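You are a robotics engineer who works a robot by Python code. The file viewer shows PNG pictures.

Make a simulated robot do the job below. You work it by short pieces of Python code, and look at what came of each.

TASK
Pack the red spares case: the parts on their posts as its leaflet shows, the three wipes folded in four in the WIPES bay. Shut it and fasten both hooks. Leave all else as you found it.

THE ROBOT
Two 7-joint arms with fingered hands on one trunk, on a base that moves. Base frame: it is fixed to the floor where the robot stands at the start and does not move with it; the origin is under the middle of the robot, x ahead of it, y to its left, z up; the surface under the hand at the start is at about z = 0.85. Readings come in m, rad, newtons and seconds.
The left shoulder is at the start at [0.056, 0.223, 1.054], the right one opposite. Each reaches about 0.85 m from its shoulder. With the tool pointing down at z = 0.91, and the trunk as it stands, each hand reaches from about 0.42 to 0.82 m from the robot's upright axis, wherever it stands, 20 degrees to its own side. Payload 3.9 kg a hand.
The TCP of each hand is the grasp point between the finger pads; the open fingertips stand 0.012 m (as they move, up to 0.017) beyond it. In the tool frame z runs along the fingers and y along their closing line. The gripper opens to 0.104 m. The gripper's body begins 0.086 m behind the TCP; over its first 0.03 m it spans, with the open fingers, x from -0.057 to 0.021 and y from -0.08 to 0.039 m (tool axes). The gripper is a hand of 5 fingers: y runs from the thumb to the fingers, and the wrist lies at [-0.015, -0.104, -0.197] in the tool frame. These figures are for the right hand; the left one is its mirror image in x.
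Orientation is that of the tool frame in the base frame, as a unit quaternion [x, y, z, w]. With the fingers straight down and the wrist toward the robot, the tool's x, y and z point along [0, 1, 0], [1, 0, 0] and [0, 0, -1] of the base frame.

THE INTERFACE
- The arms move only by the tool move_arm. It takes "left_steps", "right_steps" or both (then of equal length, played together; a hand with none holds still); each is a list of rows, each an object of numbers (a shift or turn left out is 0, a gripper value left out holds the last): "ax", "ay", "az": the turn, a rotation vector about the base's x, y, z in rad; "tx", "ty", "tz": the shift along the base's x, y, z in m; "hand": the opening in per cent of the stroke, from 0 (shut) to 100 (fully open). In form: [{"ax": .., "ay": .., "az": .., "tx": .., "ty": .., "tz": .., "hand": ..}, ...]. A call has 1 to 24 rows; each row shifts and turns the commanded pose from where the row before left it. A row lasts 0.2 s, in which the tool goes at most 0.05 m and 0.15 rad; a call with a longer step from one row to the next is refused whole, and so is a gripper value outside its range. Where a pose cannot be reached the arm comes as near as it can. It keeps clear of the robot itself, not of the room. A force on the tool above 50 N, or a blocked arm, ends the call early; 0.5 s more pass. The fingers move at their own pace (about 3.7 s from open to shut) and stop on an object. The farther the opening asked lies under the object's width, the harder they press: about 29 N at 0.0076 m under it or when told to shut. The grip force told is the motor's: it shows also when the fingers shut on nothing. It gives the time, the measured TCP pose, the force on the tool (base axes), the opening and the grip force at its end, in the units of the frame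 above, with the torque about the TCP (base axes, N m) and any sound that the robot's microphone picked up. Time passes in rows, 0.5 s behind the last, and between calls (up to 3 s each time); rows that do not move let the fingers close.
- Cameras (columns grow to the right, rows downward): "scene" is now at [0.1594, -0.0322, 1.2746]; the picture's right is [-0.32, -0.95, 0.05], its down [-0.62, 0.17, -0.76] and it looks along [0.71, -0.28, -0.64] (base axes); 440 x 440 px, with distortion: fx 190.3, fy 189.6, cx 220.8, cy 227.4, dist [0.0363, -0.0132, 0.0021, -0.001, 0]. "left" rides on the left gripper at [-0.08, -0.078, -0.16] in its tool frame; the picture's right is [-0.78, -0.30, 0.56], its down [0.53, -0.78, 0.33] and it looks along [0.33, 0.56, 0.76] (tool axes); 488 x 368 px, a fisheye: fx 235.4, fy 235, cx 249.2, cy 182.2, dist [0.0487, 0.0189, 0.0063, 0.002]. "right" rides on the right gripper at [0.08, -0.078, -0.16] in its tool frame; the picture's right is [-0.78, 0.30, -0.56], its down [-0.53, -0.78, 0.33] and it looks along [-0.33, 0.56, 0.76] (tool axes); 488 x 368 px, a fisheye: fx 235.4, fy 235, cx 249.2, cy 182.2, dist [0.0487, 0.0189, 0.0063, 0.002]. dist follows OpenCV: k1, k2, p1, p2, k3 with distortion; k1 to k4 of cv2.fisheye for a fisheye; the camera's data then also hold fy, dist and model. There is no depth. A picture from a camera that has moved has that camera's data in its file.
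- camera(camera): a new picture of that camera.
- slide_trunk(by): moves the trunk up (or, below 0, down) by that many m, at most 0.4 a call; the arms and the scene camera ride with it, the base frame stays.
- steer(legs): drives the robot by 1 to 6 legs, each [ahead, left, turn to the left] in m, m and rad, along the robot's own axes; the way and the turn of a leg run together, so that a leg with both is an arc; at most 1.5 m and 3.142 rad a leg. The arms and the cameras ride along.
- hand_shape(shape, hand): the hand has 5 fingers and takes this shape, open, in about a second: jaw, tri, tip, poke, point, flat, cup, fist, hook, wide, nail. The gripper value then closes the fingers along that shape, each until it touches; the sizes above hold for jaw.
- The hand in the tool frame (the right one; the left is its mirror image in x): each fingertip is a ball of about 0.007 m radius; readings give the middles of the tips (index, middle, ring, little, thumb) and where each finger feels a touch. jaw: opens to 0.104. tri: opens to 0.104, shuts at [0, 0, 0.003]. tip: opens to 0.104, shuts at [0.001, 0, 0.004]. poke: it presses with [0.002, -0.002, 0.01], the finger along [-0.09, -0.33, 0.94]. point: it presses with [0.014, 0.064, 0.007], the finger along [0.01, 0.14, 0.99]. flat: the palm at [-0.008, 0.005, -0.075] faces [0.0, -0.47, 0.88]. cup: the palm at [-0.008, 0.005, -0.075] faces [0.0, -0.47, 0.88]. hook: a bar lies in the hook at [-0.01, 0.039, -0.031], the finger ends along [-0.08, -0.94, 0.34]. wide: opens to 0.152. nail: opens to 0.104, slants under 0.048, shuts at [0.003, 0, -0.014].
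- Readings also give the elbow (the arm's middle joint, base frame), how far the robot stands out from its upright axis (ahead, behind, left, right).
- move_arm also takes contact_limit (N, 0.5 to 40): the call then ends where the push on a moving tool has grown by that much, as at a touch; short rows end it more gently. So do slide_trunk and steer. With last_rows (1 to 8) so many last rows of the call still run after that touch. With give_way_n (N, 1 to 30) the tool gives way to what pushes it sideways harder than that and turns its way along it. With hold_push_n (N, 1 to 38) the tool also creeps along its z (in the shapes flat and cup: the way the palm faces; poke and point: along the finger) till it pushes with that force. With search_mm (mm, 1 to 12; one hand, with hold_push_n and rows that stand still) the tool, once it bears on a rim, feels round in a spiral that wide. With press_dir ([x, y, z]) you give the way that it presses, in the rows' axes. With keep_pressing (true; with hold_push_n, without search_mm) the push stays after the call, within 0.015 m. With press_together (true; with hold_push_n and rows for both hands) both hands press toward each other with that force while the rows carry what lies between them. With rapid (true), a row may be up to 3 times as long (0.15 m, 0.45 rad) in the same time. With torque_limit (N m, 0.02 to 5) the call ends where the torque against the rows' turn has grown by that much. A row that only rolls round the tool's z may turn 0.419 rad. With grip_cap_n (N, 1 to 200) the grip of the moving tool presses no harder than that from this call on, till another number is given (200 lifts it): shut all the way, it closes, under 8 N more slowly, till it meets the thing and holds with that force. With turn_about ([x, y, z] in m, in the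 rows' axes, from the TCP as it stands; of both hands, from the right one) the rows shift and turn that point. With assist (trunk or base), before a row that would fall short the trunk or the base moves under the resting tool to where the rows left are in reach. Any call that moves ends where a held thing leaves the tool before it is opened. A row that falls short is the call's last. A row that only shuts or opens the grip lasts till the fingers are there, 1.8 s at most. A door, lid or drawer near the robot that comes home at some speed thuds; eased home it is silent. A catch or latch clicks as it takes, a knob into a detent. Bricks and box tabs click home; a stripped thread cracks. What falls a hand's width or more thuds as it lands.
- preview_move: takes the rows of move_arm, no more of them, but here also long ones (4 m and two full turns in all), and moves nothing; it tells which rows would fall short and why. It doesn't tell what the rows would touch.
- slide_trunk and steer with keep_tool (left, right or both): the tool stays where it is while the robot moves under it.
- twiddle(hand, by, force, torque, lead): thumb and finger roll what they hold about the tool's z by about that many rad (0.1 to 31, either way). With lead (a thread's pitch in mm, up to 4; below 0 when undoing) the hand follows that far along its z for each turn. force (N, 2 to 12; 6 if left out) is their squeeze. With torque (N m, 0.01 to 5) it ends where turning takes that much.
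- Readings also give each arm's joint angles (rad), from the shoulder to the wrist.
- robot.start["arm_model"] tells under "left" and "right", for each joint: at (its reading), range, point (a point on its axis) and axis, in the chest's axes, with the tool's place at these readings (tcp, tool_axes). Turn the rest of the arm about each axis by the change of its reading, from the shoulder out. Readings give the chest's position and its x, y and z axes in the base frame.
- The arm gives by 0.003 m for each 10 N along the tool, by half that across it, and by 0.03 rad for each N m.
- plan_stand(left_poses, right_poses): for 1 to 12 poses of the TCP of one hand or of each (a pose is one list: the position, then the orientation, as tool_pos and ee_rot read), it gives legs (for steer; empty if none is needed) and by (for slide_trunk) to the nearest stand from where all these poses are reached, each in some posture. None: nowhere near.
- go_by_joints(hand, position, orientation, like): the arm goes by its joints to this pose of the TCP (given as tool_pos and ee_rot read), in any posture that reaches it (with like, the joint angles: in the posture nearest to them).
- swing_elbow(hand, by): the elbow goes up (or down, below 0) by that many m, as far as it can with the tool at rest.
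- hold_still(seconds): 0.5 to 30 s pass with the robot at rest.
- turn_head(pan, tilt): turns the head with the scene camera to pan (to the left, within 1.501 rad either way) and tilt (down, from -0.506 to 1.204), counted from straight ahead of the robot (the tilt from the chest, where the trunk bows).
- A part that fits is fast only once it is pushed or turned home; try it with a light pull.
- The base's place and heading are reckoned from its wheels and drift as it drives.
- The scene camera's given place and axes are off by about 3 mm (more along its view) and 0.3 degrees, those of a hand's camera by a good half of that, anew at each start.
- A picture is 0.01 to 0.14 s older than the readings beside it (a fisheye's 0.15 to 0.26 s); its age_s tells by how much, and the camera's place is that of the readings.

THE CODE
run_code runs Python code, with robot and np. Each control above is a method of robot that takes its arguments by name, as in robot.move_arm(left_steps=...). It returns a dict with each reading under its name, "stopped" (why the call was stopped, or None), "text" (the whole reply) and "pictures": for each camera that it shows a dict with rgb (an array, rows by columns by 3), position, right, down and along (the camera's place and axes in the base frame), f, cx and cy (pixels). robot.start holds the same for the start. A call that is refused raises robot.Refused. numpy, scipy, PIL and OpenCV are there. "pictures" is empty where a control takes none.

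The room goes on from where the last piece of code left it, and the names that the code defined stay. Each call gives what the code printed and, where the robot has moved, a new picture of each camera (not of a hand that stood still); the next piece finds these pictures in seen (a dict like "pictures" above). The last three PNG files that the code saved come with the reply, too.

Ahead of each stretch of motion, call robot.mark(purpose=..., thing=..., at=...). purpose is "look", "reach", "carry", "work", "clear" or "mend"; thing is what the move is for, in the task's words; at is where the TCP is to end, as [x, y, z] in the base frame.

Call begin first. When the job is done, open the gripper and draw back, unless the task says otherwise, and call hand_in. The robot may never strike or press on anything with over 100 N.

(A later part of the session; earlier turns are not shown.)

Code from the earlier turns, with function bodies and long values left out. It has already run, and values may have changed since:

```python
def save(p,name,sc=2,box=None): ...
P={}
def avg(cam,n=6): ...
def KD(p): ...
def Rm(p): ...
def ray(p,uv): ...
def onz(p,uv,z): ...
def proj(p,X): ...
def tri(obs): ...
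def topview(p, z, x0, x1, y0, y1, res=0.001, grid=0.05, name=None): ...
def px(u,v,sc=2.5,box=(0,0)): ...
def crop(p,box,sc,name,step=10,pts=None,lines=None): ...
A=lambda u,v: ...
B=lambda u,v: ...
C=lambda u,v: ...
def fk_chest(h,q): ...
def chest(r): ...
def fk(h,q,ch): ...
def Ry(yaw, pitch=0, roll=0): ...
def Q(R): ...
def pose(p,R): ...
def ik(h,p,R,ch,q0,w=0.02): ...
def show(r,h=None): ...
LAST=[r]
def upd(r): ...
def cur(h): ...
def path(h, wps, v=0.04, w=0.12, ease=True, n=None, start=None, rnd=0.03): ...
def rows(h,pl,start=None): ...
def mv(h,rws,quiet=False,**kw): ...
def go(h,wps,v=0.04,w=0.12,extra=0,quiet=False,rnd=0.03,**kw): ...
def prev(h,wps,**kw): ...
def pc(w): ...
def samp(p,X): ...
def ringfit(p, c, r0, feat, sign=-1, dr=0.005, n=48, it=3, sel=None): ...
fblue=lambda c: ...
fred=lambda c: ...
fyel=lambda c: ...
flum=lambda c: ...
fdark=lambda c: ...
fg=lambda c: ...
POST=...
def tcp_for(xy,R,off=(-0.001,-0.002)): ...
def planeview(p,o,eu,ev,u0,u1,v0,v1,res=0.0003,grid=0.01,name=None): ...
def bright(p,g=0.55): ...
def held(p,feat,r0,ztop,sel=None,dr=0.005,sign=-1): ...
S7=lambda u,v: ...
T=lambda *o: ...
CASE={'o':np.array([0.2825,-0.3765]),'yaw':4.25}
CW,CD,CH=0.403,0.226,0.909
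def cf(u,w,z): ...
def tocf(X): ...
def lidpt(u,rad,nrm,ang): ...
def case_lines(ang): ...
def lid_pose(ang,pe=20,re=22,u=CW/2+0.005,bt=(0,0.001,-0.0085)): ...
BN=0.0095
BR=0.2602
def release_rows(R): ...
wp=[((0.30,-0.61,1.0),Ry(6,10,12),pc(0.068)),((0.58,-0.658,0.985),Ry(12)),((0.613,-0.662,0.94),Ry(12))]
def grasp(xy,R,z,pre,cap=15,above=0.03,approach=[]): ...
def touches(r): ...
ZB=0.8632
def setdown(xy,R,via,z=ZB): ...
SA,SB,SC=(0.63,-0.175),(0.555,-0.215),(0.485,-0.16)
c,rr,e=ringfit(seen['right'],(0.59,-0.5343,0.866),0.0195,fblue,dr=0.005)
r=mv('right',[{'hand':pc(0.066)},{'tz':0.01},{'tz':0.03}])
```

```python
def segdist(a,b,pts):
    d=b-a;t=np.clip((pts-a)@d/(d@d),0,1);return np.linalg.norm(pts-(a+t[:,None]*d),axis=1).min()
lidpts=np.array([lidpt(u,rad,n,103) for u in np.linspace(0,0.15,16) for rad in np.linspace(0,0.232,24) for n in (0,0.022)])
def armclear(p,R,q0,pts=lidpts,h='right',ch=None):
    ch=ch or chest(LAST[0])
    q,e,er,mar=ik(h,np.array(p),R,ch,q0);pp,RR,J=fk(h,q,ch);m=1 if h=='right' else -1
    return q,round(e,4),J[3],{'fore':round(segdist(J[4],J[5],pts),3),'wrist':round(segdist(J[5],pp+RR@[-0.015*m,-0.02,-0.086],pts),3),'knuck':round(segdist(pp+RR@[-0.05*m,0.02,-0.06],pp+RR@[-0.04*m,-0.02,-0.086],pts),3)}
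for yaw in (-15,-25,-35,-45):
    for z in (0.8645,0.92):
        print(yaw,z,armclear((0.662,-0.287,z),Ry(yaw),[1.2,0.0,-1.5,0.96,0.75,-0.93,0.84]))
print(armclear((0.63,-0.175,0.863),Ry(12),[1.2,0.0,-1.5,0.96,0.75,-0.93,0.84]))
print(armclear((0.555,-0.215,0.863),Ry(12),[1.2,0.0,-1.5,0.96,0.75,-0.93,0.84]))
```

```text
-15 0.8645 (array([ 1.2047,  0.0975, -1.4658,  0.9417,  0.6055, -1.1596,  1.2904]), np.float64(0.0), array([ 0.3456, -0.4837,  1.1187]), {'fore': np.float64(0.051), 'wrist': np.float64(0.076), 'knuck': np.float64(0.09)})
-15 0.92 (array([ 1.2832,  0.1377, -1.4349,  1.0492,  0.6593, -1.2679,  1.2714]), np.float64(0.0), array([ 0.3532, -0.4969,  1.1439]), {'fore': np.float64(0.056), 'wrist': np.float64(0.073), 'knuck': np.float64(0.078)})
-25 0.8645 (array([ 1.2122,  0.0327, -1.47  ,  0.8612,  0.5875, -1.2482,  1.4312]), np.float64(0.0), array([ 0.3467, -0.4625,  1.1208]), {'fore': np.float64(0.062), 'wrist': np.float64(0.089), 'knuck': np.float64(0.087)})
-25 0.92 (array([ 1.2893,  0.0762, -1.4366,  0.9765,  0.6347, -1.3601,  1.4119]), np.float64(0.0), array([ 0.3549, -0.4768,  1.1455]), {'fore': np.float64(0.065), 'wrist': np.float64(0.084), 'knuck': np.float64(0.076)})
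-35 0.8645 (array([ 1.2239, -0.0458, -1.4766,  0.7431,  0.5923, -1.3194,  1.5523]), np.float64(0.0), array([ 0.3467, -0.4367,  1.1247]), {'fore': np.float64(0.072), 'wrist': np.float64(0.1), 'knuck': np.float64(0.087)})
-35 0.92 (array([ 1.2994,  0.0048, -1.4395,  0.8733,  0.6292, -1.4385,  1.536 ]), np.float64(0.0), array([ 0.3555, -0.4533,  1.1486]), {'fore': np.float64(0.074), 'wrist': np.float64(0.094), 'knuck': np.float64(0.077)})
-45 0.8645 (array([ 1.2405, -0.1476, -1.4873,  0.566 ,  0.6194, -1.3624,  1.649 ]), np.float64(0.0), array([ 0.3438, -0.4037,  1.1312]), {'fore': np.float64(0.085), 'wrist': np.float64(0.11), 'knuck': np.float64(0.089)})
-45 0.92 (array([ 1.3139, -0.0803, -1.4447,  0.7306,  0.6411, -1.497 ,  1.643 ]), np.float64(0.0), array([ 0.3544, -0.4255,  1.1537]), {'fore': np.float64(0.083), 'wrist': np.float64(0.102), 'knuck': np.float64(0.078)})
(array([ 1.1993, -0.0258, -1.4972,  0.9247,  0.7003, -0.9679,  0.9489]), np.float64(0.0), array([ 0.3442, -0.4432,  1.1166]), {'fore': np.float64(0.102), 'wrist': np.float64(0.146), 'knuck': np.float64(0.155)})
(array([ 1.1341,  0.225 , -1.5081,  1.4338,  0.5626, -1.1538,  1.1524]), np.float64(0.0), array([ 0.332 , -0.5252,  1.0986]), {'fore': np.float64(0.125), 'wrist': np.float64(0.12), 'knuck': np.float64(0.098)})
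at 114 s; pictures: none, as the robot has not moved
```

```python
def lid_pose(ang,pe=25,re=22,u=CW/2+0.005,bt=(0,0.001,-0.0085)):
    f=np.clip((103-ang)/103,0,1)
    R=Ry(CASE['yaw'],5+(pe-5)*f,5+(re-5)*f)
    return lidpt(u,BR,BN,ang)-R@np.array(bt),R
pc0,Rc=lid_pose(0)
pc0=pc0+[-0.0015,0,0.0005]
off=lambda dy,dz:pc0-Rc[:,1]*dy-Rc[:,2]*dz
robot.mark(purpose='reach',thing='lid handle',at=list(pc0))
wp=[((0.46,-0.19,0.96),None,pc(0.026)),((0.36,-0.45,0.99),Ry(8,10,12)),(off(-0.005,0.055),Rc),(off(0.002,0.03),Rc)]
prev('right',wp)
r=go('right',wp,rnd=0.02)
P['r19']=avg('right',2)
_=crop(bright(P['r19'],0.7),(130,120,350,320),5,'a.png',lines=case_lines(0))
```

```text
16 right hand would fall short: row 9, 10, 11, 12, 13, 14, 15 (row 9: joint 4 at its end (1 is at the shoulder); short by 0.038 m and 0.035 rad; another posture of the arm reaches the last pose; with assist the robot looks for a place from which the rows are in reach)
right fingertips at the last pose, as now bent (base frame): [[0.297, -0.582, 0.953], [0.301, -0.597, 0.947], [0.24, -0.639, 0.971], [0.24, -0.653, 0.973], [0.225, -0.595, 0.917]]
{'time': 116.6, 'stopped': None, 'right_tool_pos': [0.3823, -0.3934, 0.9833], 'right_ee_rot': [0.644, 0.758, 0.103, -0.019], 'right_force': [0.5, -0.3, -0.1], 'right_grip_width': 0.0248, 'right_gripper_force': 0.1, 'right_joint angles': [1.061, 1.08, -1.365, 2.51, 0.511, -1.241, 1.391], 'right_elbow': [0.189, -0.754, 1.155]}
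  >> right hand out of reach, approached as far as the arm can: row 9 (row 9: joint 4 at its end (1 is at the shoulder); short by 0.039 m and 0.035 rad)
  >> right joints allow a turn about the tool's z of: [0.0, -4.363]
at 117 s; pictures: scene, right, a.png
```

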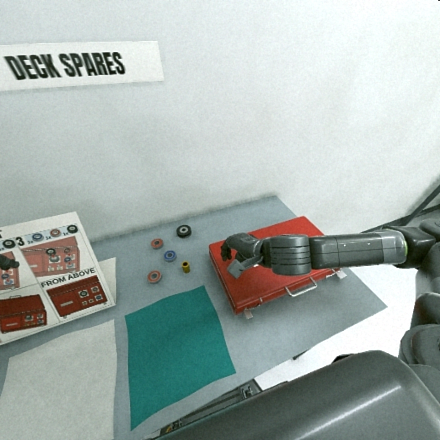

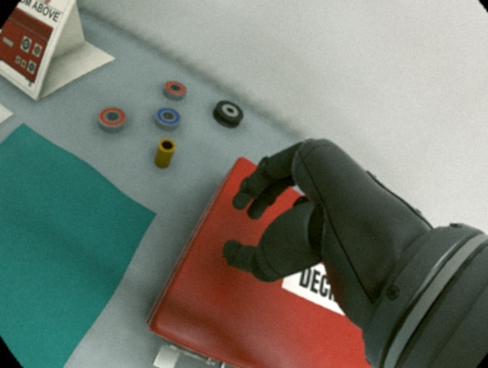

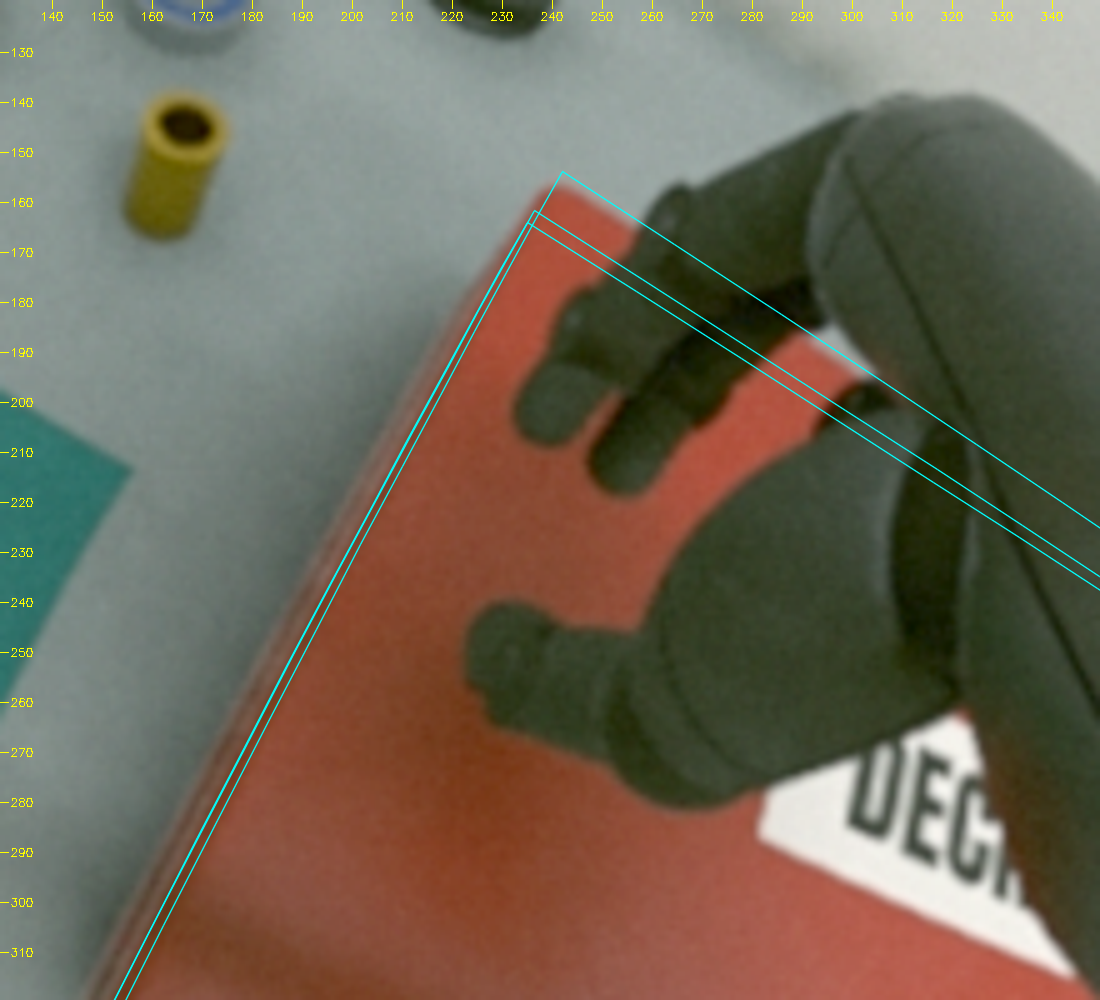

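```python
def okprev(**kw):
    t=robot.preview_move(**kw)['text']
    if not t.startswith('every row is in reach'): raise Exception(t)
def go(h,wps,v=0.04,w=0.12,extra=0,quiet=False,rnd=0.03,check=True,**kw):
    rw=rows(h,path(h,wps,v,w,rnd=rnd))
    if check: okprev(**{h+'_steps':rw[:24]})
    return mv(h,rw+[{'tx':0.0}]*extra,quiet=quiet,**kw)
wp=[((0.42,-0.48,0.985),Ry(8,8,14)),((0.37,-0.60,0.98),Ry(6,18,20)),(off(-0.005,0.055),Rc),(off(0.002,0.03),Rc)]
r=go('right',wp,rnd=0.02)
P['r19']=avg('right',2)
_=crop(bright(P['r19'],0.7),(130,120,350,320),5,'a.png',lines=case_lines(0))
```

```text
{'time': 120.1, 'stopped': None, 'right_tool_pos': [0.2611, -0.5935, 0.9364], 'right_ee_rot': [0.619, 0.733, 0.283, 0.008], 'right_force': [0.4, -0.4, -0.1], 'right_grip_width': 0.0248, 'right_gripper_force': 0.1, 'right_joint angles': [1.485, 2.161, -2.318, 2.306, 0.483, 0.209, 0.826], 'right_elbow': [-0.133, -0.752, 1.237]}
  >> right joints allow a turn about the tool's z of: [0.524, -3.84]
at 120 s; pictures: scene, right, a.png
```

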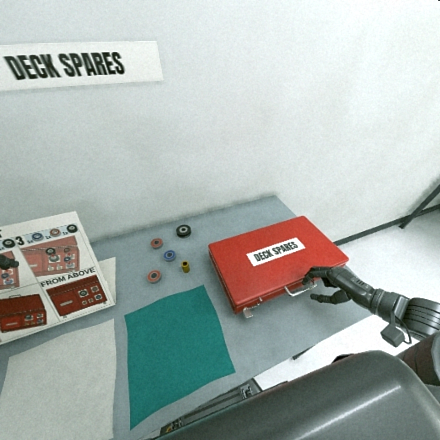

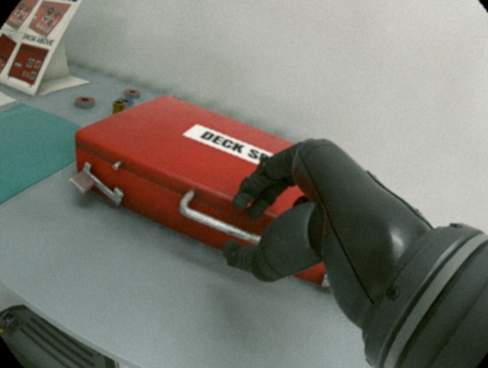

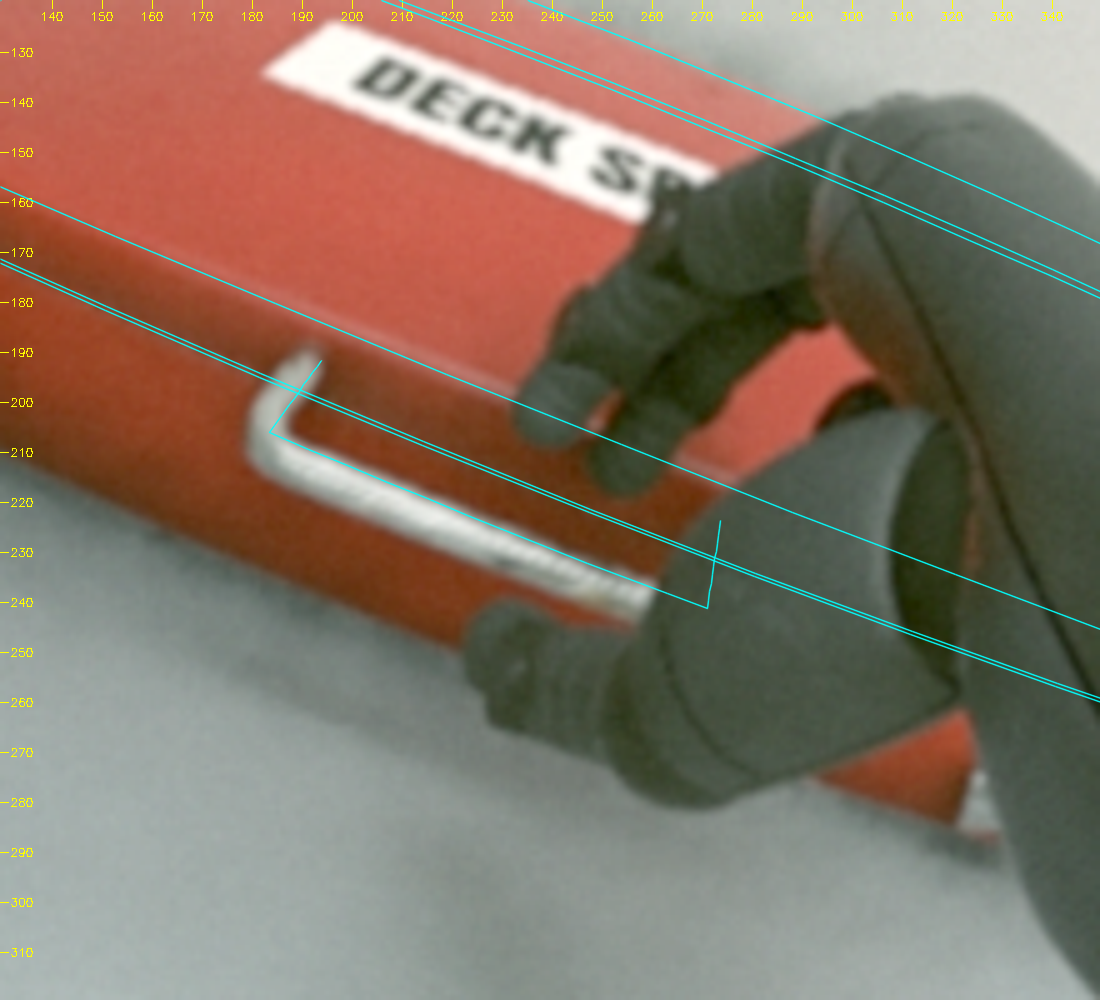

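```python
pl=[(off(0.004,0.02),Rc,None),(off(0.006,0.011),Rc,None),(off(0.007,0.006),Rc,0),(off(0.006,0.002),Rc,0),(off(0.004,0),Rc,0),(off(0.002,0),Rc,0),(off(0.0005,0),Rc,0),(off(0.0005,0),Rc,0)]
r=mv('right',rows('right',pl)+[{'hand':0}],grip_cap_n=12);print(r['right_fingertips'])
_=crop(bright(robot.camera(camera='right')['pictures']['right'],0.7),(130,120,350,320),5,'a.png')
```

```text
{'time': 122.4, 'stopped': None, 'right_tool_pos': [0.2721, -0.5811, 0.9107], 'right_ee_rot': [0.622, 0.73, 0.283, 0.009], 'right_force': [-2.5, 0.4, -0.2], 'right_grip_width': 0.0, 'right_gripper_force': 12.1, 'right_joint angles': [1.7, 2.15, -2.522, 2.274, 0.49, 0.138, 0.754], 'right_elbow': [-0.129, -0.752, 1.198]}
  >> right_touch: [-, -, -, -, [0.0011, -0.0024, -0.0036]]
  >> right joints allow a turn about the tool's z of: [0.175, -4.014]
[[0.0073, 0.0043, 0.0029], [-0.01, 0.002, 0.0024], [-0.0251, -0.008, -0.0605], [-0.0354, -0.0083, -0.0669], [-0.0001, -0.0057, 0.0023]]
at 122 s; pictures: scene, right, a.png
```

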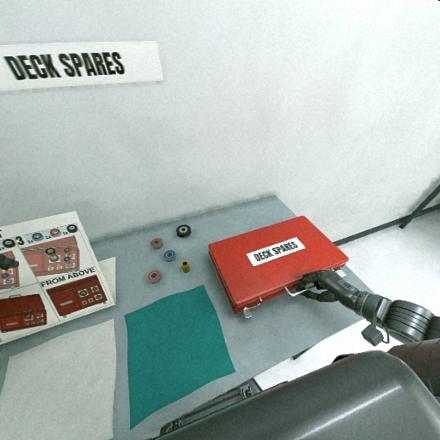

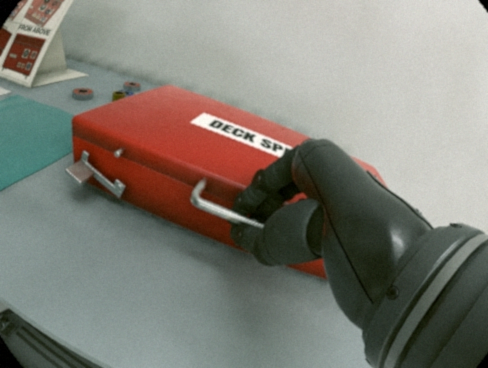

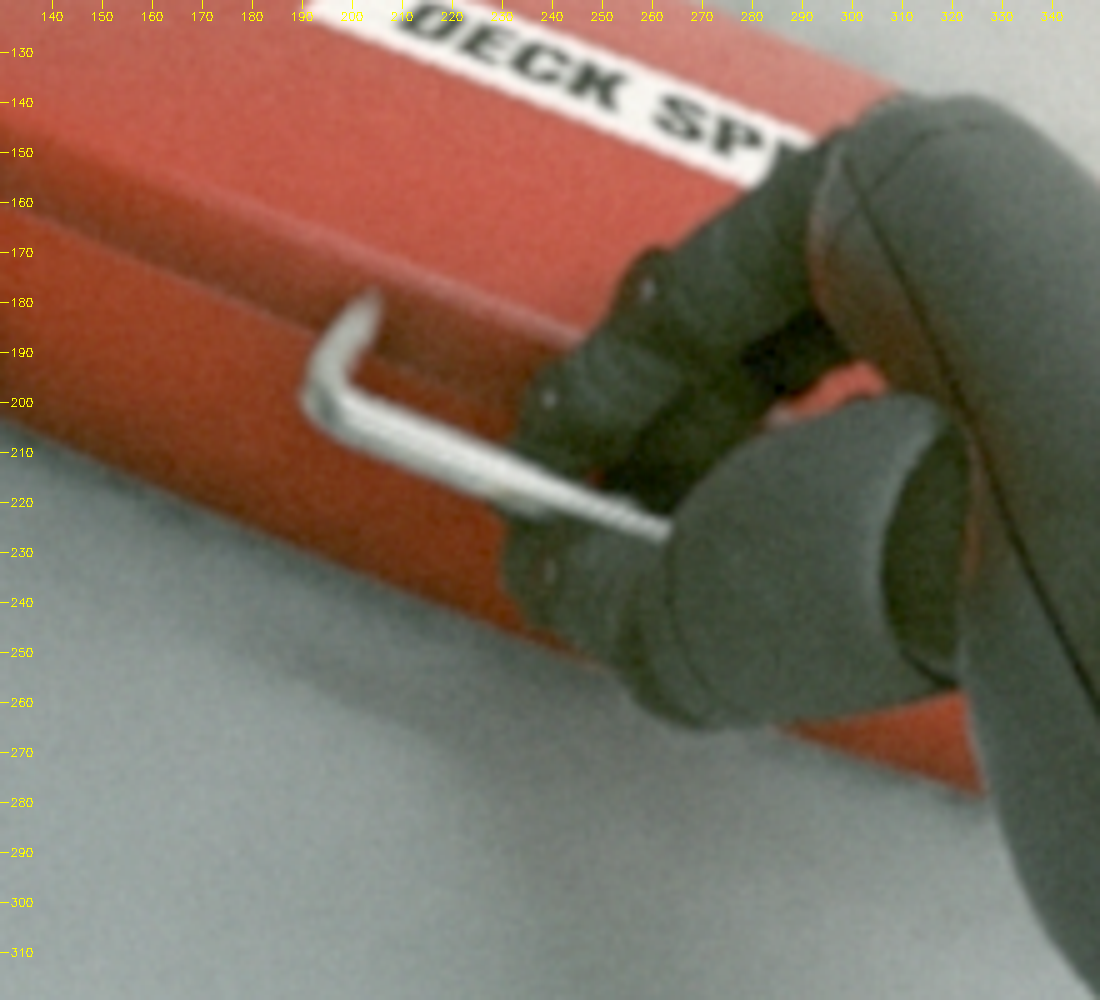

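```python
def lid_pose(ang,pe=25,re=22,u=CW/2+0.005,bt=(0,0.001,-0.0085)):
    f=np.clip((103-ang)/103,0,1)
    R=Ry(CASE['yaw'],5+(pe-5)*f,5+(re-5)*f)
    br=np.interp(ang,[0,22,50,103],[0.2622,0.2602,0.2602,0.2600])
    return lidpt(u,br,BN,ang)-R@np.array(bt),R
robot.mark(purpose='work',thing='lid',at=list(lid_pose(103)[0]))
angs=[2,6,12,19,26,33,40,47,54,61,68,75,82,88,93,97,100,101.8,102.8]
rw=rows('right',[(*lid_pose(a),None) for a in angs])
print(robot.preview_move(right_steps=rw)['text'])
```

```text
every row is in reach
right fingertips at the last pose, as now bent (base frame): [[0.602, -0.55, 1.152], [0.602, -0.568, 1.152], [0.588, -0.59, 1.212], [0.588, -0.601, 1.216], [0.594, -0.559, 1.152]]
at 122 s; pictures: scene
```

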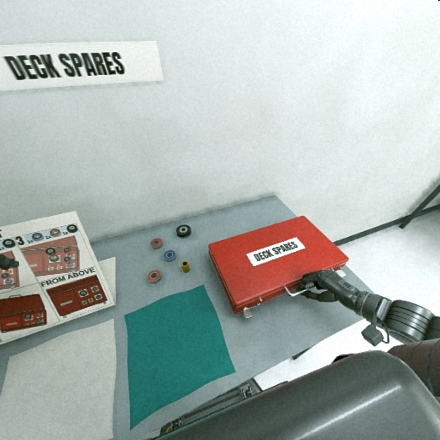

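```python
r=mv('right',rw+[{'tx':0}]);print(r['right_fingertips'])
```

```text
{'time': 126.7, 'stopped': None, 'right_tool_pos': [0.6004, -0.5596, 1.1524], 'right_ee_rot': [0.677, 0.733, 0.063, -0.005], 'right_force': [-2.0, -1.4, -7.9], 'right_grip_width': 0.0, 'right_gripper_force': 11.8, 'right_joint angles': [-0.691, 2.344, 0.571, 1.585, 1.895, -0.604, 0.511], 'right_elbow': [0.203, -0.702, 1.405]}
  >> right_touch: [[0.0083, 0.0039, -0.0032], -, -, -, [-0.0001, -0.0016, -0.0023]]
  >> right joints allow a turn about the tool's z of: [1.396, -1.396]
[[0.0086, 0.0057, 0.003], [-0.0093, 0.0019, 0.0016], [-0.025, -0.0042, -0.0658], [-0.0369, -0.0057, -0.0698], [0.0011, -0.0028, 0.0024]]
at 127 s; pictures: scene, right
```

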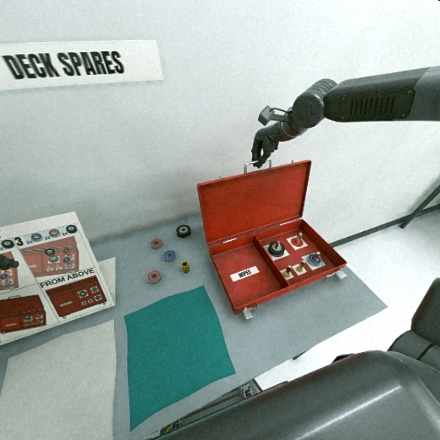

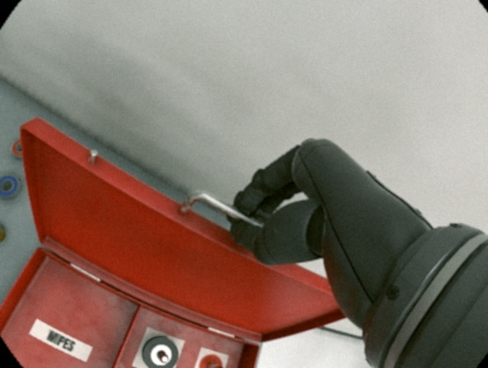

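```python
robot.mark(purpose='clear',thing='lid handle',at=[0.6,-0.56,1.19])
r=mv('right',[{'hand':pc(0.036)},{'tz':0.012},{'tz':0.025}])
wp=[((0.54,-0.53,1.195),Ry(8),pc(0.067)),((0.47,-0.40,1.10),Ry(12)),((0.48,-0.20,0.96),Ry(15)),((0.486,-0.158,0.91),Ry(15))]
prev('right',wp)
```

```text
{'time': 129.7, 'stopped': None, 'right_tool_pos': [0.5995, -0.5592, 1.1911], 'right_ee_rot': [0.677, 0.733, 0.06, -0.002], 'right_force': [0.2, -0.3, -0.1], 'right_grip_width': 0.0349, 'right_gripper_force': 0.0, 'right_joint angles': [-0.651, 2.351, 0.616, 1.538, 1.957, -0.702, 0.454], 'right_elbow': [0.197, -0.699, 1.414]}
  >> right joints allow a turn about the tool's z of: [1.396, -1.396]
16 right hand would fall short: row 10, 11, 12, 13, 14, 15, 16 (row 10: joint 1, 2 at its end (1 is at the shoulder); short by 0.021 m and 0.0 rad; another posture of the arm reaches the last pose; with assist the robot looks for a place from which the rows are in reach)
right fingertips at the last pose, as now bent (base frame): [[0.507, -0.144, 0.906], [0.511, -0.16, 0.906], [0.484, -0.184, 0.965], [0.486, -0.195, 0.972], [0.46, -0.164, 0.907]]
at 130 s; pictures: scene, right
```

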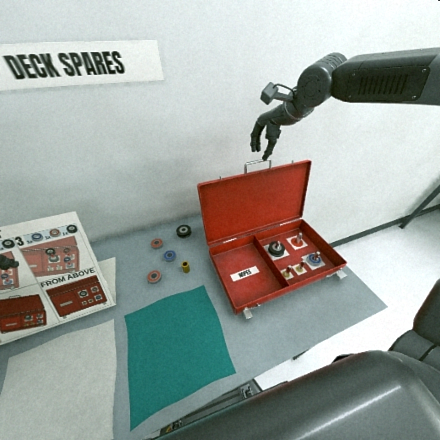

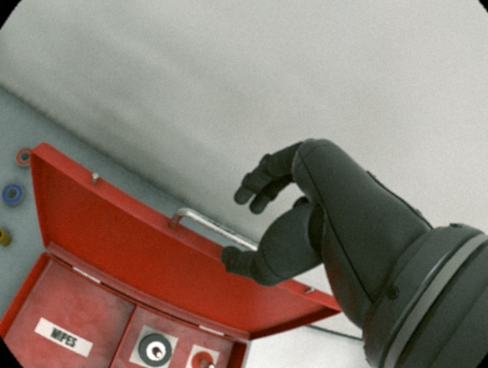

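```python
ch=chest(LAST[0]);q0=np.array(LAST[0]['right_joint angles'])
lidall=np.array([lidpt(u,rad,n,103) for u in np.linspace(0,CW,30) for rad in np.linspace(0,0.232,16) for n in (0,0.022)]+[lidpt(u,0.262,0.01,103) for u in np.linspace(0.155,0.25,10)])
def simj(h,q0,q1,pts,n=11):
    for t in np.linspace(0,1,n):
        q=q0*(1-t)+np.array(q1)*t;p,R,J=fk(h,q,chest(LAST[0]))
        tips=[p+R@v for v in ([0,0.035,0.01],[0,-0.035,0.01],[0,0.05,-0.04])]
        print(round(t,1),p,'elb',J[3],'clr',round(min(np.linalg.norm(pts-x,axis=1).min() for x in tips),3))
for tgt in ((0.47,-0.36,1.14),(0.44,-0.56,1.19)):
    q1,e,er,mar=ik('right',np.array(tgt),Ry(10),ch,[1.2,0.8,-1.0,2.0,1.0,-1.5,0.8]);print(q1,e)
    simj('right',q0,q1,lidall)
```

```text
[ 1.3912  0.6351 -0.9888  2.0794  1.0507 -1.7678  1.0264] 7.480180820136609e-06
0.0 [ 0.5984 -0.5572  1.1928] elb [ 0.1963 -0.6961  1.4148] clr 0.04
0.1 [ 0.5544 -0.654   1.2007] elb [ 0.1385 -0.7347  1.403 ] clr 0.057
0.2 [ 0.5062 -0.717   1.1835] elb [ 0.0909 -0.7649  1.3709] clr 0.067
0.3 [ 0.4681 -0.7428  1.1481] elb [ 0.0604 -0.7858  1.3238] clr 0.095
0.4 [ 0.4478 -0.7333  1.1067] elb [ 0.0514 -0.7966  1.2692] clr 0.102
0.5 [ 0.4455 -0.6944  1.0722] elb [ 0.0651 -0.797   1.216 ] clr 0.091
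0.6 [ 0.4551 -0.6346  1.0538] elb [ 0.0993 -0.7869  1.1726] clr 0.069
0.7 [ 0.4683 -0.5634  1.0547] elb [ 0.1487 -0.7667  1.146 ] clr 0.049
0.8 [ 0.4776 -0.4897  1.073 ] elb [ 0.2057 -0.737   1.1407] clr 0.037
0.9 [ 0.4785 -0.4204  1.1034] elb [ 0.2618 -0.699   1.158 ] clr 0.04
1.0 [ 0.47 -0.36  1.14] elb [ 0.3086 -0.6539  1.1958] clr 0.061
[ 1.3395  1.2159 -0.7397  2.0644  1.4101 -1.6123  0.5746] 1.1356475041352127e-05
0.0 [ 0.5984 -0.5572  1.1928] elb [ 0.1963 -0.6961  1.4148] clr 0.04
0.1 [ 0.5619 -0.6297  1.217 ] elb [ 0.1461 -0.7227  1.4163] clr 0.055
0.2 [ 0.5208 -0.684   1.2254] elb [ 0.1009 -0.7457  1.4032] clr 0.09
0.3 [ 0.4826 -0.7182  1.2195] elb [ 0.065  -0.765   1.3779] clr 0.109
0.4 [ 0.4531 -0.7323  1.204 ] elb [ 0.0417 -0.78    1.3443] clr 0.124
0.5 [ 0.4348 -0.7279  1.1852] elb [ 0.0329 -0.7906  1.307 ] clr 0.133
0.6 [ 0.4273 -0.7082  1.1691] elb [ 0.0387 -0.7967  1.2708] clr 0.135
0.7 [ 0.4278 -0.6772  1.1603] elb [ 0.0579 -0.798   1.2406] clr 0.129
0.8 [ 0.4324 -0.6393  1.161 ] elb [ 0.0878 -0.7947  1.2204] clr 0.122
0.9 [ 0.4374 -0.599   1.1713] elb [ 0.1244 -0.7866  1.2133] clr 0.117
1.0 [ 0.44 -0.56  1.19] elb [ 0.163  -0.7741  1.2206] clr 0.117
at 130 s; pictures: none, as the robot has not moved
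```

```python
tgt=(0.45,-0.44,1.19)
q1,e,er,mar=ik('right',np.array(tgt),Ry(10),ch,[1.3,0.9,-1.0,2.0,1.0,-1.5,0.8]);print(q1,e)
simj('right',q0,q1,lidall,6)
robot.mark(purpose='reach',thing='red bearing',at=[*SC,ZB])
r=upd(robot.go_by_joints(hand='right',position=list(tgt),orientation=Q(Ry(10)),like=list(q1)));show(r,'right')
wp=[((0.465,-0.33,1.07),Ry(12),pc(0.067)),((0.483,-0.19,0.96),Ry(15)),((0.486,-0.158,0.905),Ry(15))]
r=go('right',wp)
p=avg('right',2);P['r20']=p
for nm,c0,f in (('SC',SC,fred),):
    print(nm,ringfit(p,(*c0,0.866),0.0195,f,dr=0.006))
```

```text
[ 1.4884  0.878  -0.9037  2.1128  1.276  -1.7478  0.8999] 7.388995362501304e-06
0.0 [ 0.5984 -0.5572  1.1928] elb [ 0.1963 -0.6961  1.4148] clr 0.04
0.2 [ 0.5098 -0.6996  1.2088] elb [ 0.0915 -0.7574  1.386 ] clr 0.081
0.4 [ 0.4475 -0.7257  1.1613] elb [ 0.0438 -0.7919  1.3013] clr 0.116
0.6 [ 0.4418 -0.6557  1.1222] elb [ 0.0751 -0.796   1.2153] clr 0.101
0.8 [ 0.4552 -0.5431  1.1358] elb [ 0.1642 -0.7693  1.1825] clr 0.08
1.0 [ 0.45 -0.44  1.19] elb [ 0.2587 -0.7145  1.2285] clr 0.1
{'time': 134.3, 'stopped': None, 'right_tool_pos': [0.4503, -0.44, 1.1898], 'right_ee_rot': [0.645, 0.764, 0.0, -0.002], 'right_force': [0.5, -0.5, -0.1], 'right_grip_width': 0.0349, 'right_gripper_force': 0.1, 'right_joint angles': [1.475, 0.862, -0.881, 2.112, 1.269, -1.77, 0.906], 'right_elbow': [0.263, -0.714, 1.224]}
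{'time': 137.7, 'stopped': None, 'right_tool_pos': [0.4854, -0.1582, 0.9051], 'right_ee_rot': [0.608, 0.794, 0.0, 0.004], 'right_force': [0.2, -0.4, 0.0], 'right_grip_width': 0.068, 'right_gripper_force': 0.0, 'right_joint angles': [1.091, 0.129, -1.435, 1.637, 0.487, -1.415, 1.197], 'right_elbow': [0.33, -0.498, 1.085]}
  >> right joints allow a turn about the tool's z of: [1.571, -2.443]
SC (array([ 0.4823, -0.1581,  0.866 ]), np.float64(0.019628582583495244), np.float64(0.00014360134198407662))
at 138 s; pictures: scene, right
```

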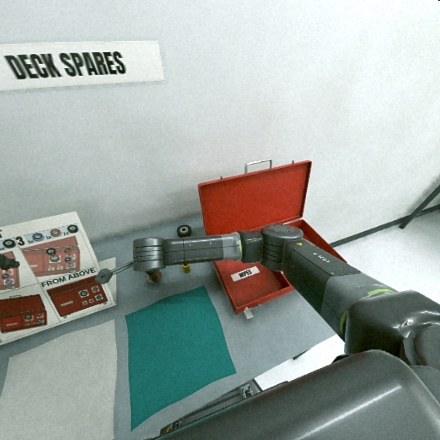

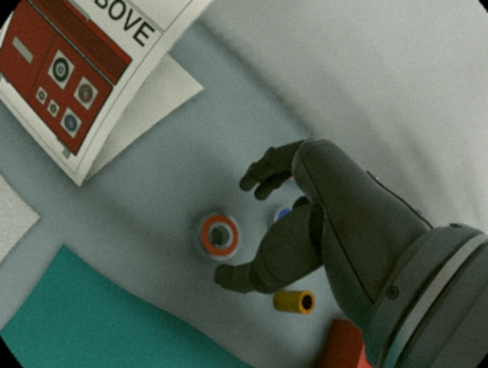

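```python
def padcheck(p,names=('y1','y2')):
    ds=[]
    for nm in names:
        c,rr,e=ringfit(p,(*POST[nm],0.8575),0.0125,lambda c:-c[:,2],dr=0.004);print(nm,c[:2]-POST[nm],round(rr,4),round(e,4));ds.append(c[:2]-POST[nm])
    return np.mean(ds,0)
def tocase(name,yaw,first,zh=0.935):
    b=tcp_for(POST[name],Ry(yaw),(-0.002,-0.003))
    wp=first+[((0.44,-0.30,0.97),Ry(18)),((0.42 if name!='blue' else 0.40,-0.56,0.97),Ry(yaw)),((*b,0.96),Ry(yaw)),((*b,zh),Ry(yaw))]
    return go('right',wp,quiet=True)
r=grasp((0.4828,-0.1585),Ry(15),ZB,0.055,above=0.02)
assert touches(r)>=3 and 0.03<r['right_grip_width']<0.045
robot.mark(purpose='carry',thing='red bearing',at=[*POST['red'],0.87])
r=tocase('red',25,[((0.483,-0.16,0.93),None)]);show(r,'right')
p=avg('right',3);P['r21']=p
c=held(p,fred,0.0195,0.0025);d=padcheck(p)
print('red pad',ringfit(p,(*POST['red'],0.8575),0.023,lambda c:-c[:,2],dr=0.004,sel=lambda a:60<a<230),POST['red'])
_=crop(bright(p,0.7),(150,120,330,320),5,'a.png',pts=[(*POST['red'],z) for z in (0.858,0.88,0.905)]+[c])
```

```text
grasp [0.4847, -0.157, 0.8639] [0.6, -0.2, 0.0] 0.0367 14.9 [[0.0071, 0.0198, 0.004], [-0.0073, 0.0205, 0.003], None, None, [0.0001, -0.0229, 0.0028]] None
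{'time': 145.9, 'stopped': None, 'right_tool_pos': [0.4721, -0.7065, 0.9346], 'right_ee_rot': [0.537, 0.843, -0.002, -0.001], 'right_force': [0.2, -0.3, -1.1], 'right_grip_width': 0.0367, 'right_gripper_force': 15.3, 'right_joint angles': [0.977, 1.438, -1.215, 1.63, 1.709, -0.723, -0.38], 'right_elbow': [0.092, -0.796, 1.206]}
  >> right_touch: [[0.0066, 0.02, 0.0043], [-0.0089, 0.0206, 0.0041], -, -, [0.0008, -0.0229, 0.0021]]
  >> right joints allow a turn about the tool's z of: [3.142, -2.618]
held [ 0.4689 -0.7073  0.9371] 0.0196 0.0002 tool [ 0.0007 -0.0033 -0.0025]
y1 [-0.0003  0.0003] 0.0125 0.0002
y2 [-0.0005  0.0005] 0.0125 0.0002
red pad (array([ 0.4701, -0.7097,  0.8575]), np.float64(0.023257825916177376), np.float64(9.989397659160987e-05)) [ 0.4703 -0.7096]
at 146 s; pictures: scene, right, a.png
```

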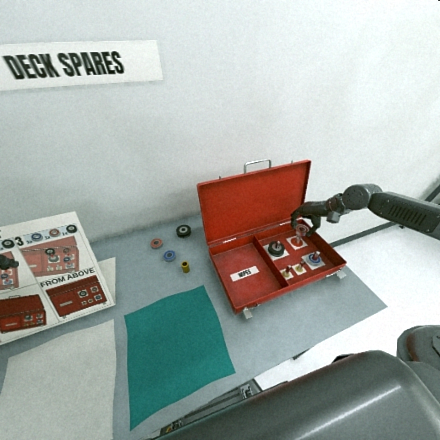

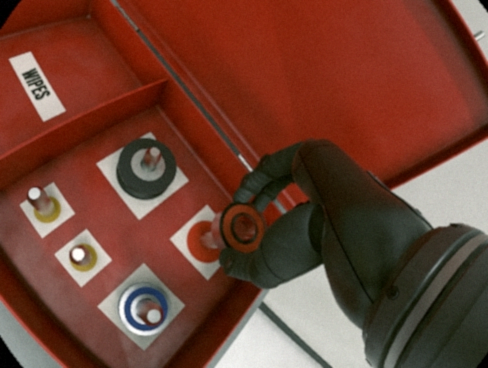

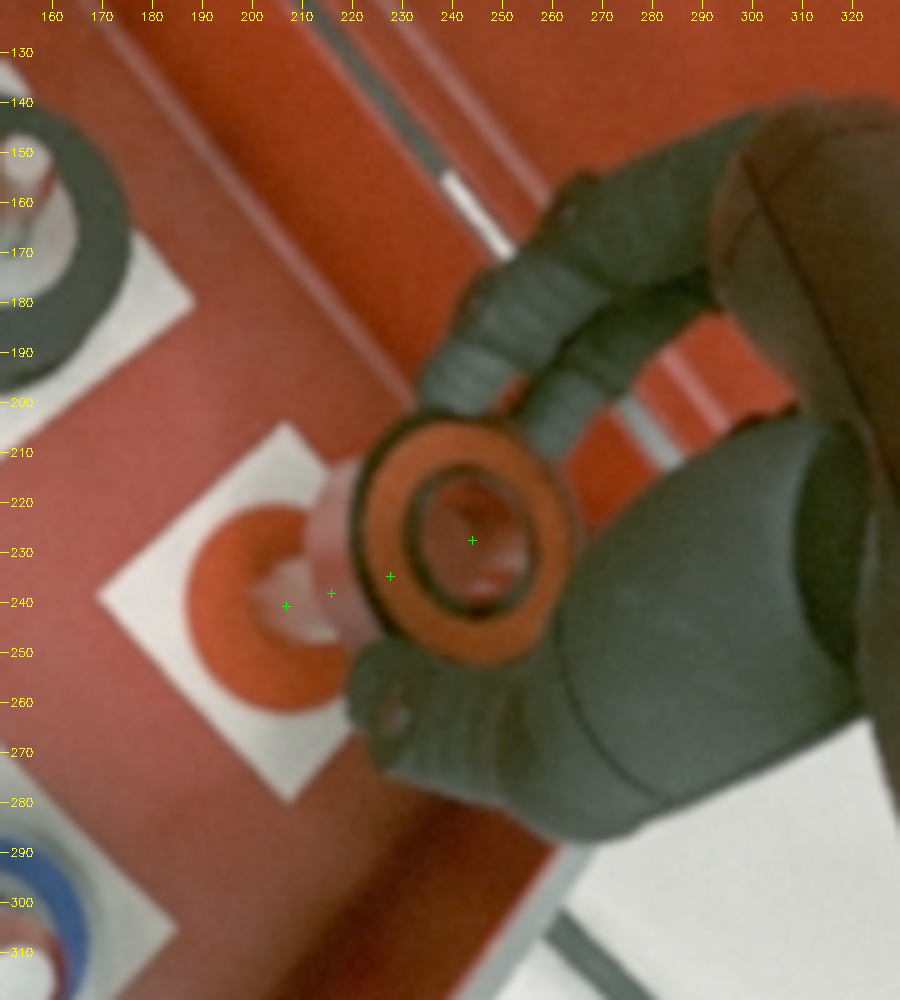

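```python
def seat(c,name,zend,lim=4,d=(0,0)):
    tp,tR=cur('right');e=POST[name]+d-c[:2];dz=tp[2]-(zend-0.001);n=int(np.ceil(dz/0.005))
    r=mv('right',[{'tx':float(e[0]),'ty':float(e[1]),'tz':-dz/n}]+[{'tz':-dz/n}]*(n-1),contact_limit=lim,quiet=True)
    print('seat',r['right_tool_pos'],r['right_force'],r['right_grip_width'],r.get('right_touch'),r['stopped'])
    if r['right_tool_pos'][2]>zend+0.003: raise Exception('not down')
    return r
def letgo(op,thing):
    tp,_=cur('right');robot.mark(purpose='clear',thing=thing,at=[tp[0],tp[1],0.94])
    up=0.94-tp[2]
    r=mv('right',[{'hand':pc(op)},{'tz':0.14*up},{'tz':0.36*up},{'tz':0.5*up}],quiet=True)
    print('letgo',r['right_force'],r['right_grip_width'],r['stopped']);return r
r=seat(c,'red',0.870)
r=letgo(0.054,'red bearing')
robot.mark(purpose='reach',thing='blue bearing',at=[*SB,ZB])
r=go('right',[((0.43,-0.60,0.975),Ry(18),pc(0.067)),((0.45,-0.30,0.97),Ry(10)),((0.54,-0.215,0.945),Ry(8)),((0.556,-0.213,0.91),Ry(8))])
p=avg('right',2);P['r22']=p
cB=ringfit(p,(*SB,0.866),0.0195,fblue,dr=0.006);cA=ringfit(p,(*SA,0.866),0.0195,fred,dr=0.006);print(cB,cA)
```

```text
seat [0.4729, -0.7087, 0.9144] [-1.4, -1.0, -1.7] 0.0364 [[0.0064, 0.0204, 0.0045], [-0.0093, 0.0207, 0.0042], None, None, [0.0001, -0.0232, 0.0032]] stopped in row 7 (right hand): the force on the tool changed by as much as was asked; the commanded pose now lies on the row's line, as far along as the tool got
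Traceback (most recent call last):
  File "code53", line 13, in <module>
    r=seat(c,'red',0.870)
  File "code53", line 6, in seat
    if r['right_tool_pos'][2]>zend+0.003: raise Exception('not down')
                                          ^^^^^^^^^^^^^^^^^^^^^^^^^^^
Exception: not down
at 148 s; pictures: scene, right
```

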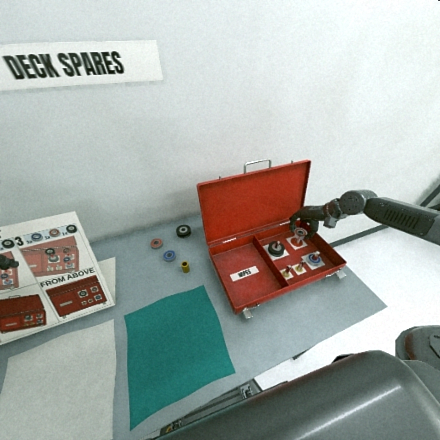

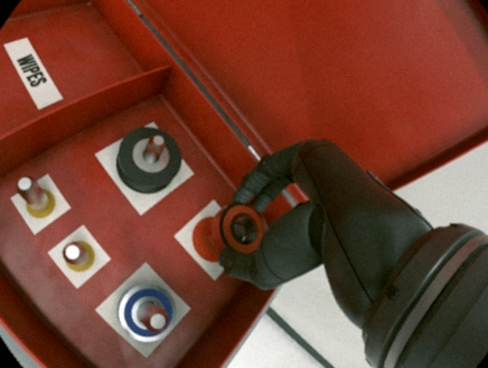

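```python
p=avg('right',4);P['r22']=p
c=held(p,fred,0.0195,0.0025);d=padcheck(p)
print(robot.hold_still(seconds=0.5)['right_force'],LAST[0]['right_torque'])
_=crop(bright(p,0.6),(180,170,300,280),8,'a.png',pts=[(*POST['red'],z) for z in (0.858,0.88,0.905)]+[c])
_=crop(P['r11'],(215,270,305,350),10,'b.png',pts=[(*POST['red'],z) for z in (0.858,0.90,0.905,0.91)])
```

```text
held [ 0.4696 -0.7095  0.9169] 0.0195 0.0002 tool [ 0.0007 -0.0033 -0.0025]
y1 [-0.0007 -0.0008] 0.0125 0.0001
y2 [-0.0009 -0.0008] 0.0126 0.0002
[-1.7, -1.1, -1.7] [0.05, 0.06, 0.02]
at 148 s; pictures: scene, a.png, b.png
```

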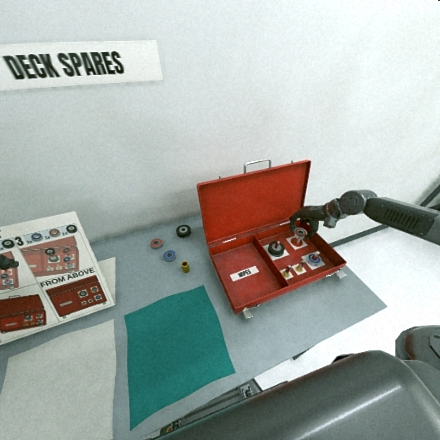

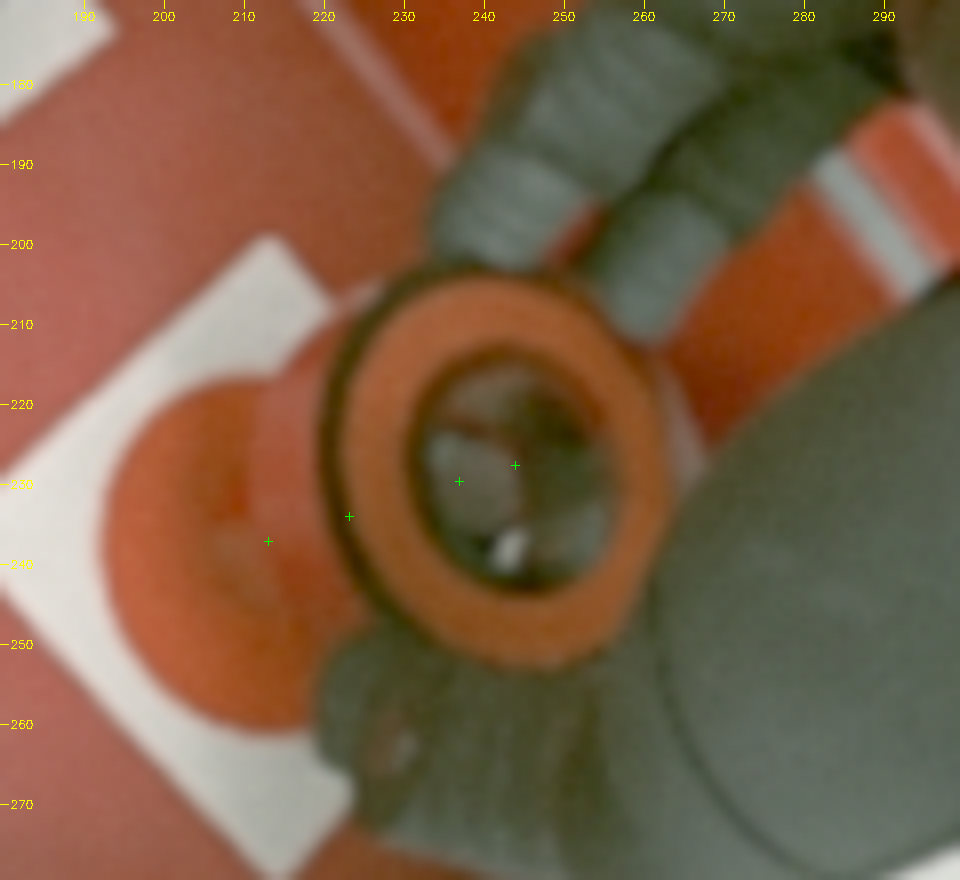

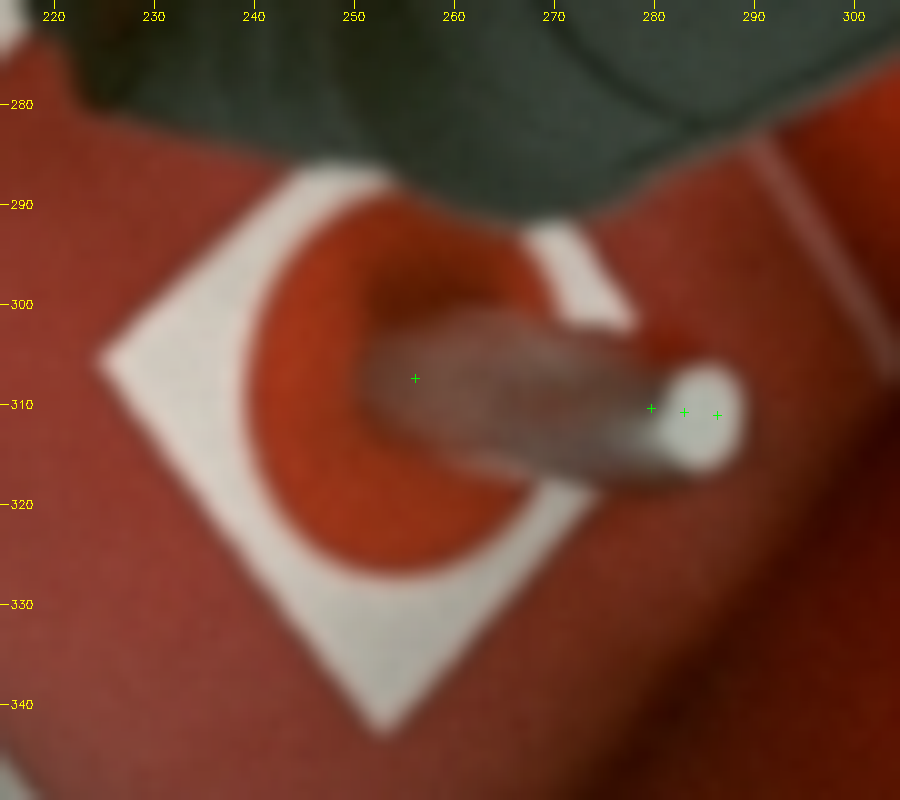

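```python
r=seat(c,'red',0.870,lim=5,d=(-0.0018,-0.0009))
```

```text
seat [0.4728, -0.709, 0.8708] [-0.6, -0.3, 1.8] 0.036 [[0.0072, 0.0203, 0.004], [-0.0087, 0.0212, 0.0045], None, None, [0.0004, -0.0227, 0.0035]] None
at 151 s; pictures: scene, right
```

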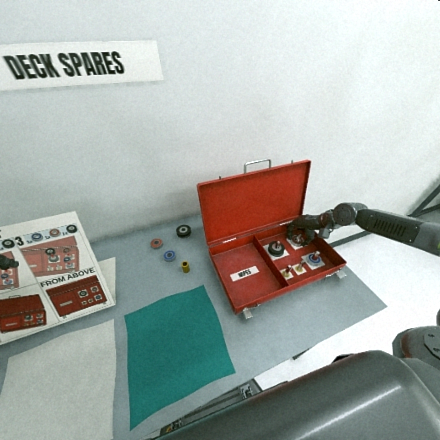

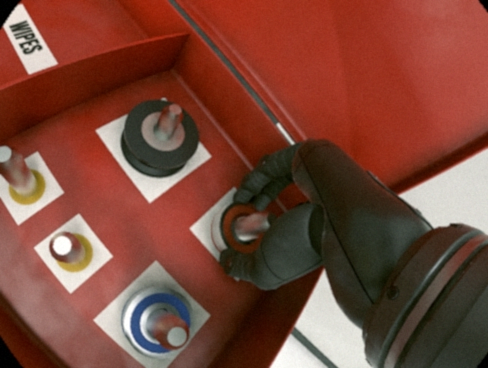

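```python
r=letgo(0.054,'red bearing')
robot.mark(purpose='reach',thing='blue bearing',at=[*SB,ZB])
r=go('right',[((0.43,-0.60,0.975),Ry(18),pc(0.067)),((0.45,-0.30,0.97),Ry(10)),((0.54,-0.215,0.945),Ry(8)),((0.556,-0.213,0.91),Ry(8))])
p=avg('right',2);P['r23']=p
cB=ringfit(p,(*SB,0.866),0.0195,fblue,dr=0.006);cA=ringfit(p,(*SA,0.866),0.0195,fred,dr=0.006);print(cB,cA)
```

```text
letgo [0.3, -0.5, -0.2] 0.0544 None
{'time': 157.8, 'stopped': None, 'right_tool_pos': [0.5558, -0.2132, 0.91], 'right_ee_rot': [0.653, 0.757, 0.002, -0.002], 'right_force': [0.3, -0.4, 0.0], 'right_grip_width': 0.0659, 'right_gripper_force': 0.0, 'right_joint angles': [1.121, 0.206, -1.356, 1.499, 0.545, -1.333, 1.124], 'right_elbow': [0.333, -0.524, 1.095]}
  >> right joints allow a turn about the tool's z of: [1.396, -1.92]
(array([ 0.5543, -0.219 ,  0.866 ]), np.float64(0.019488357859661173), np.float64(0.00017095537931268237)) (array([ 0.6286, -0.178 ,  0.866 ]), np.float64(0.01946087359114626), np.float64(0.0002471694357382703))
at 158 s; pictures: scene, right
```

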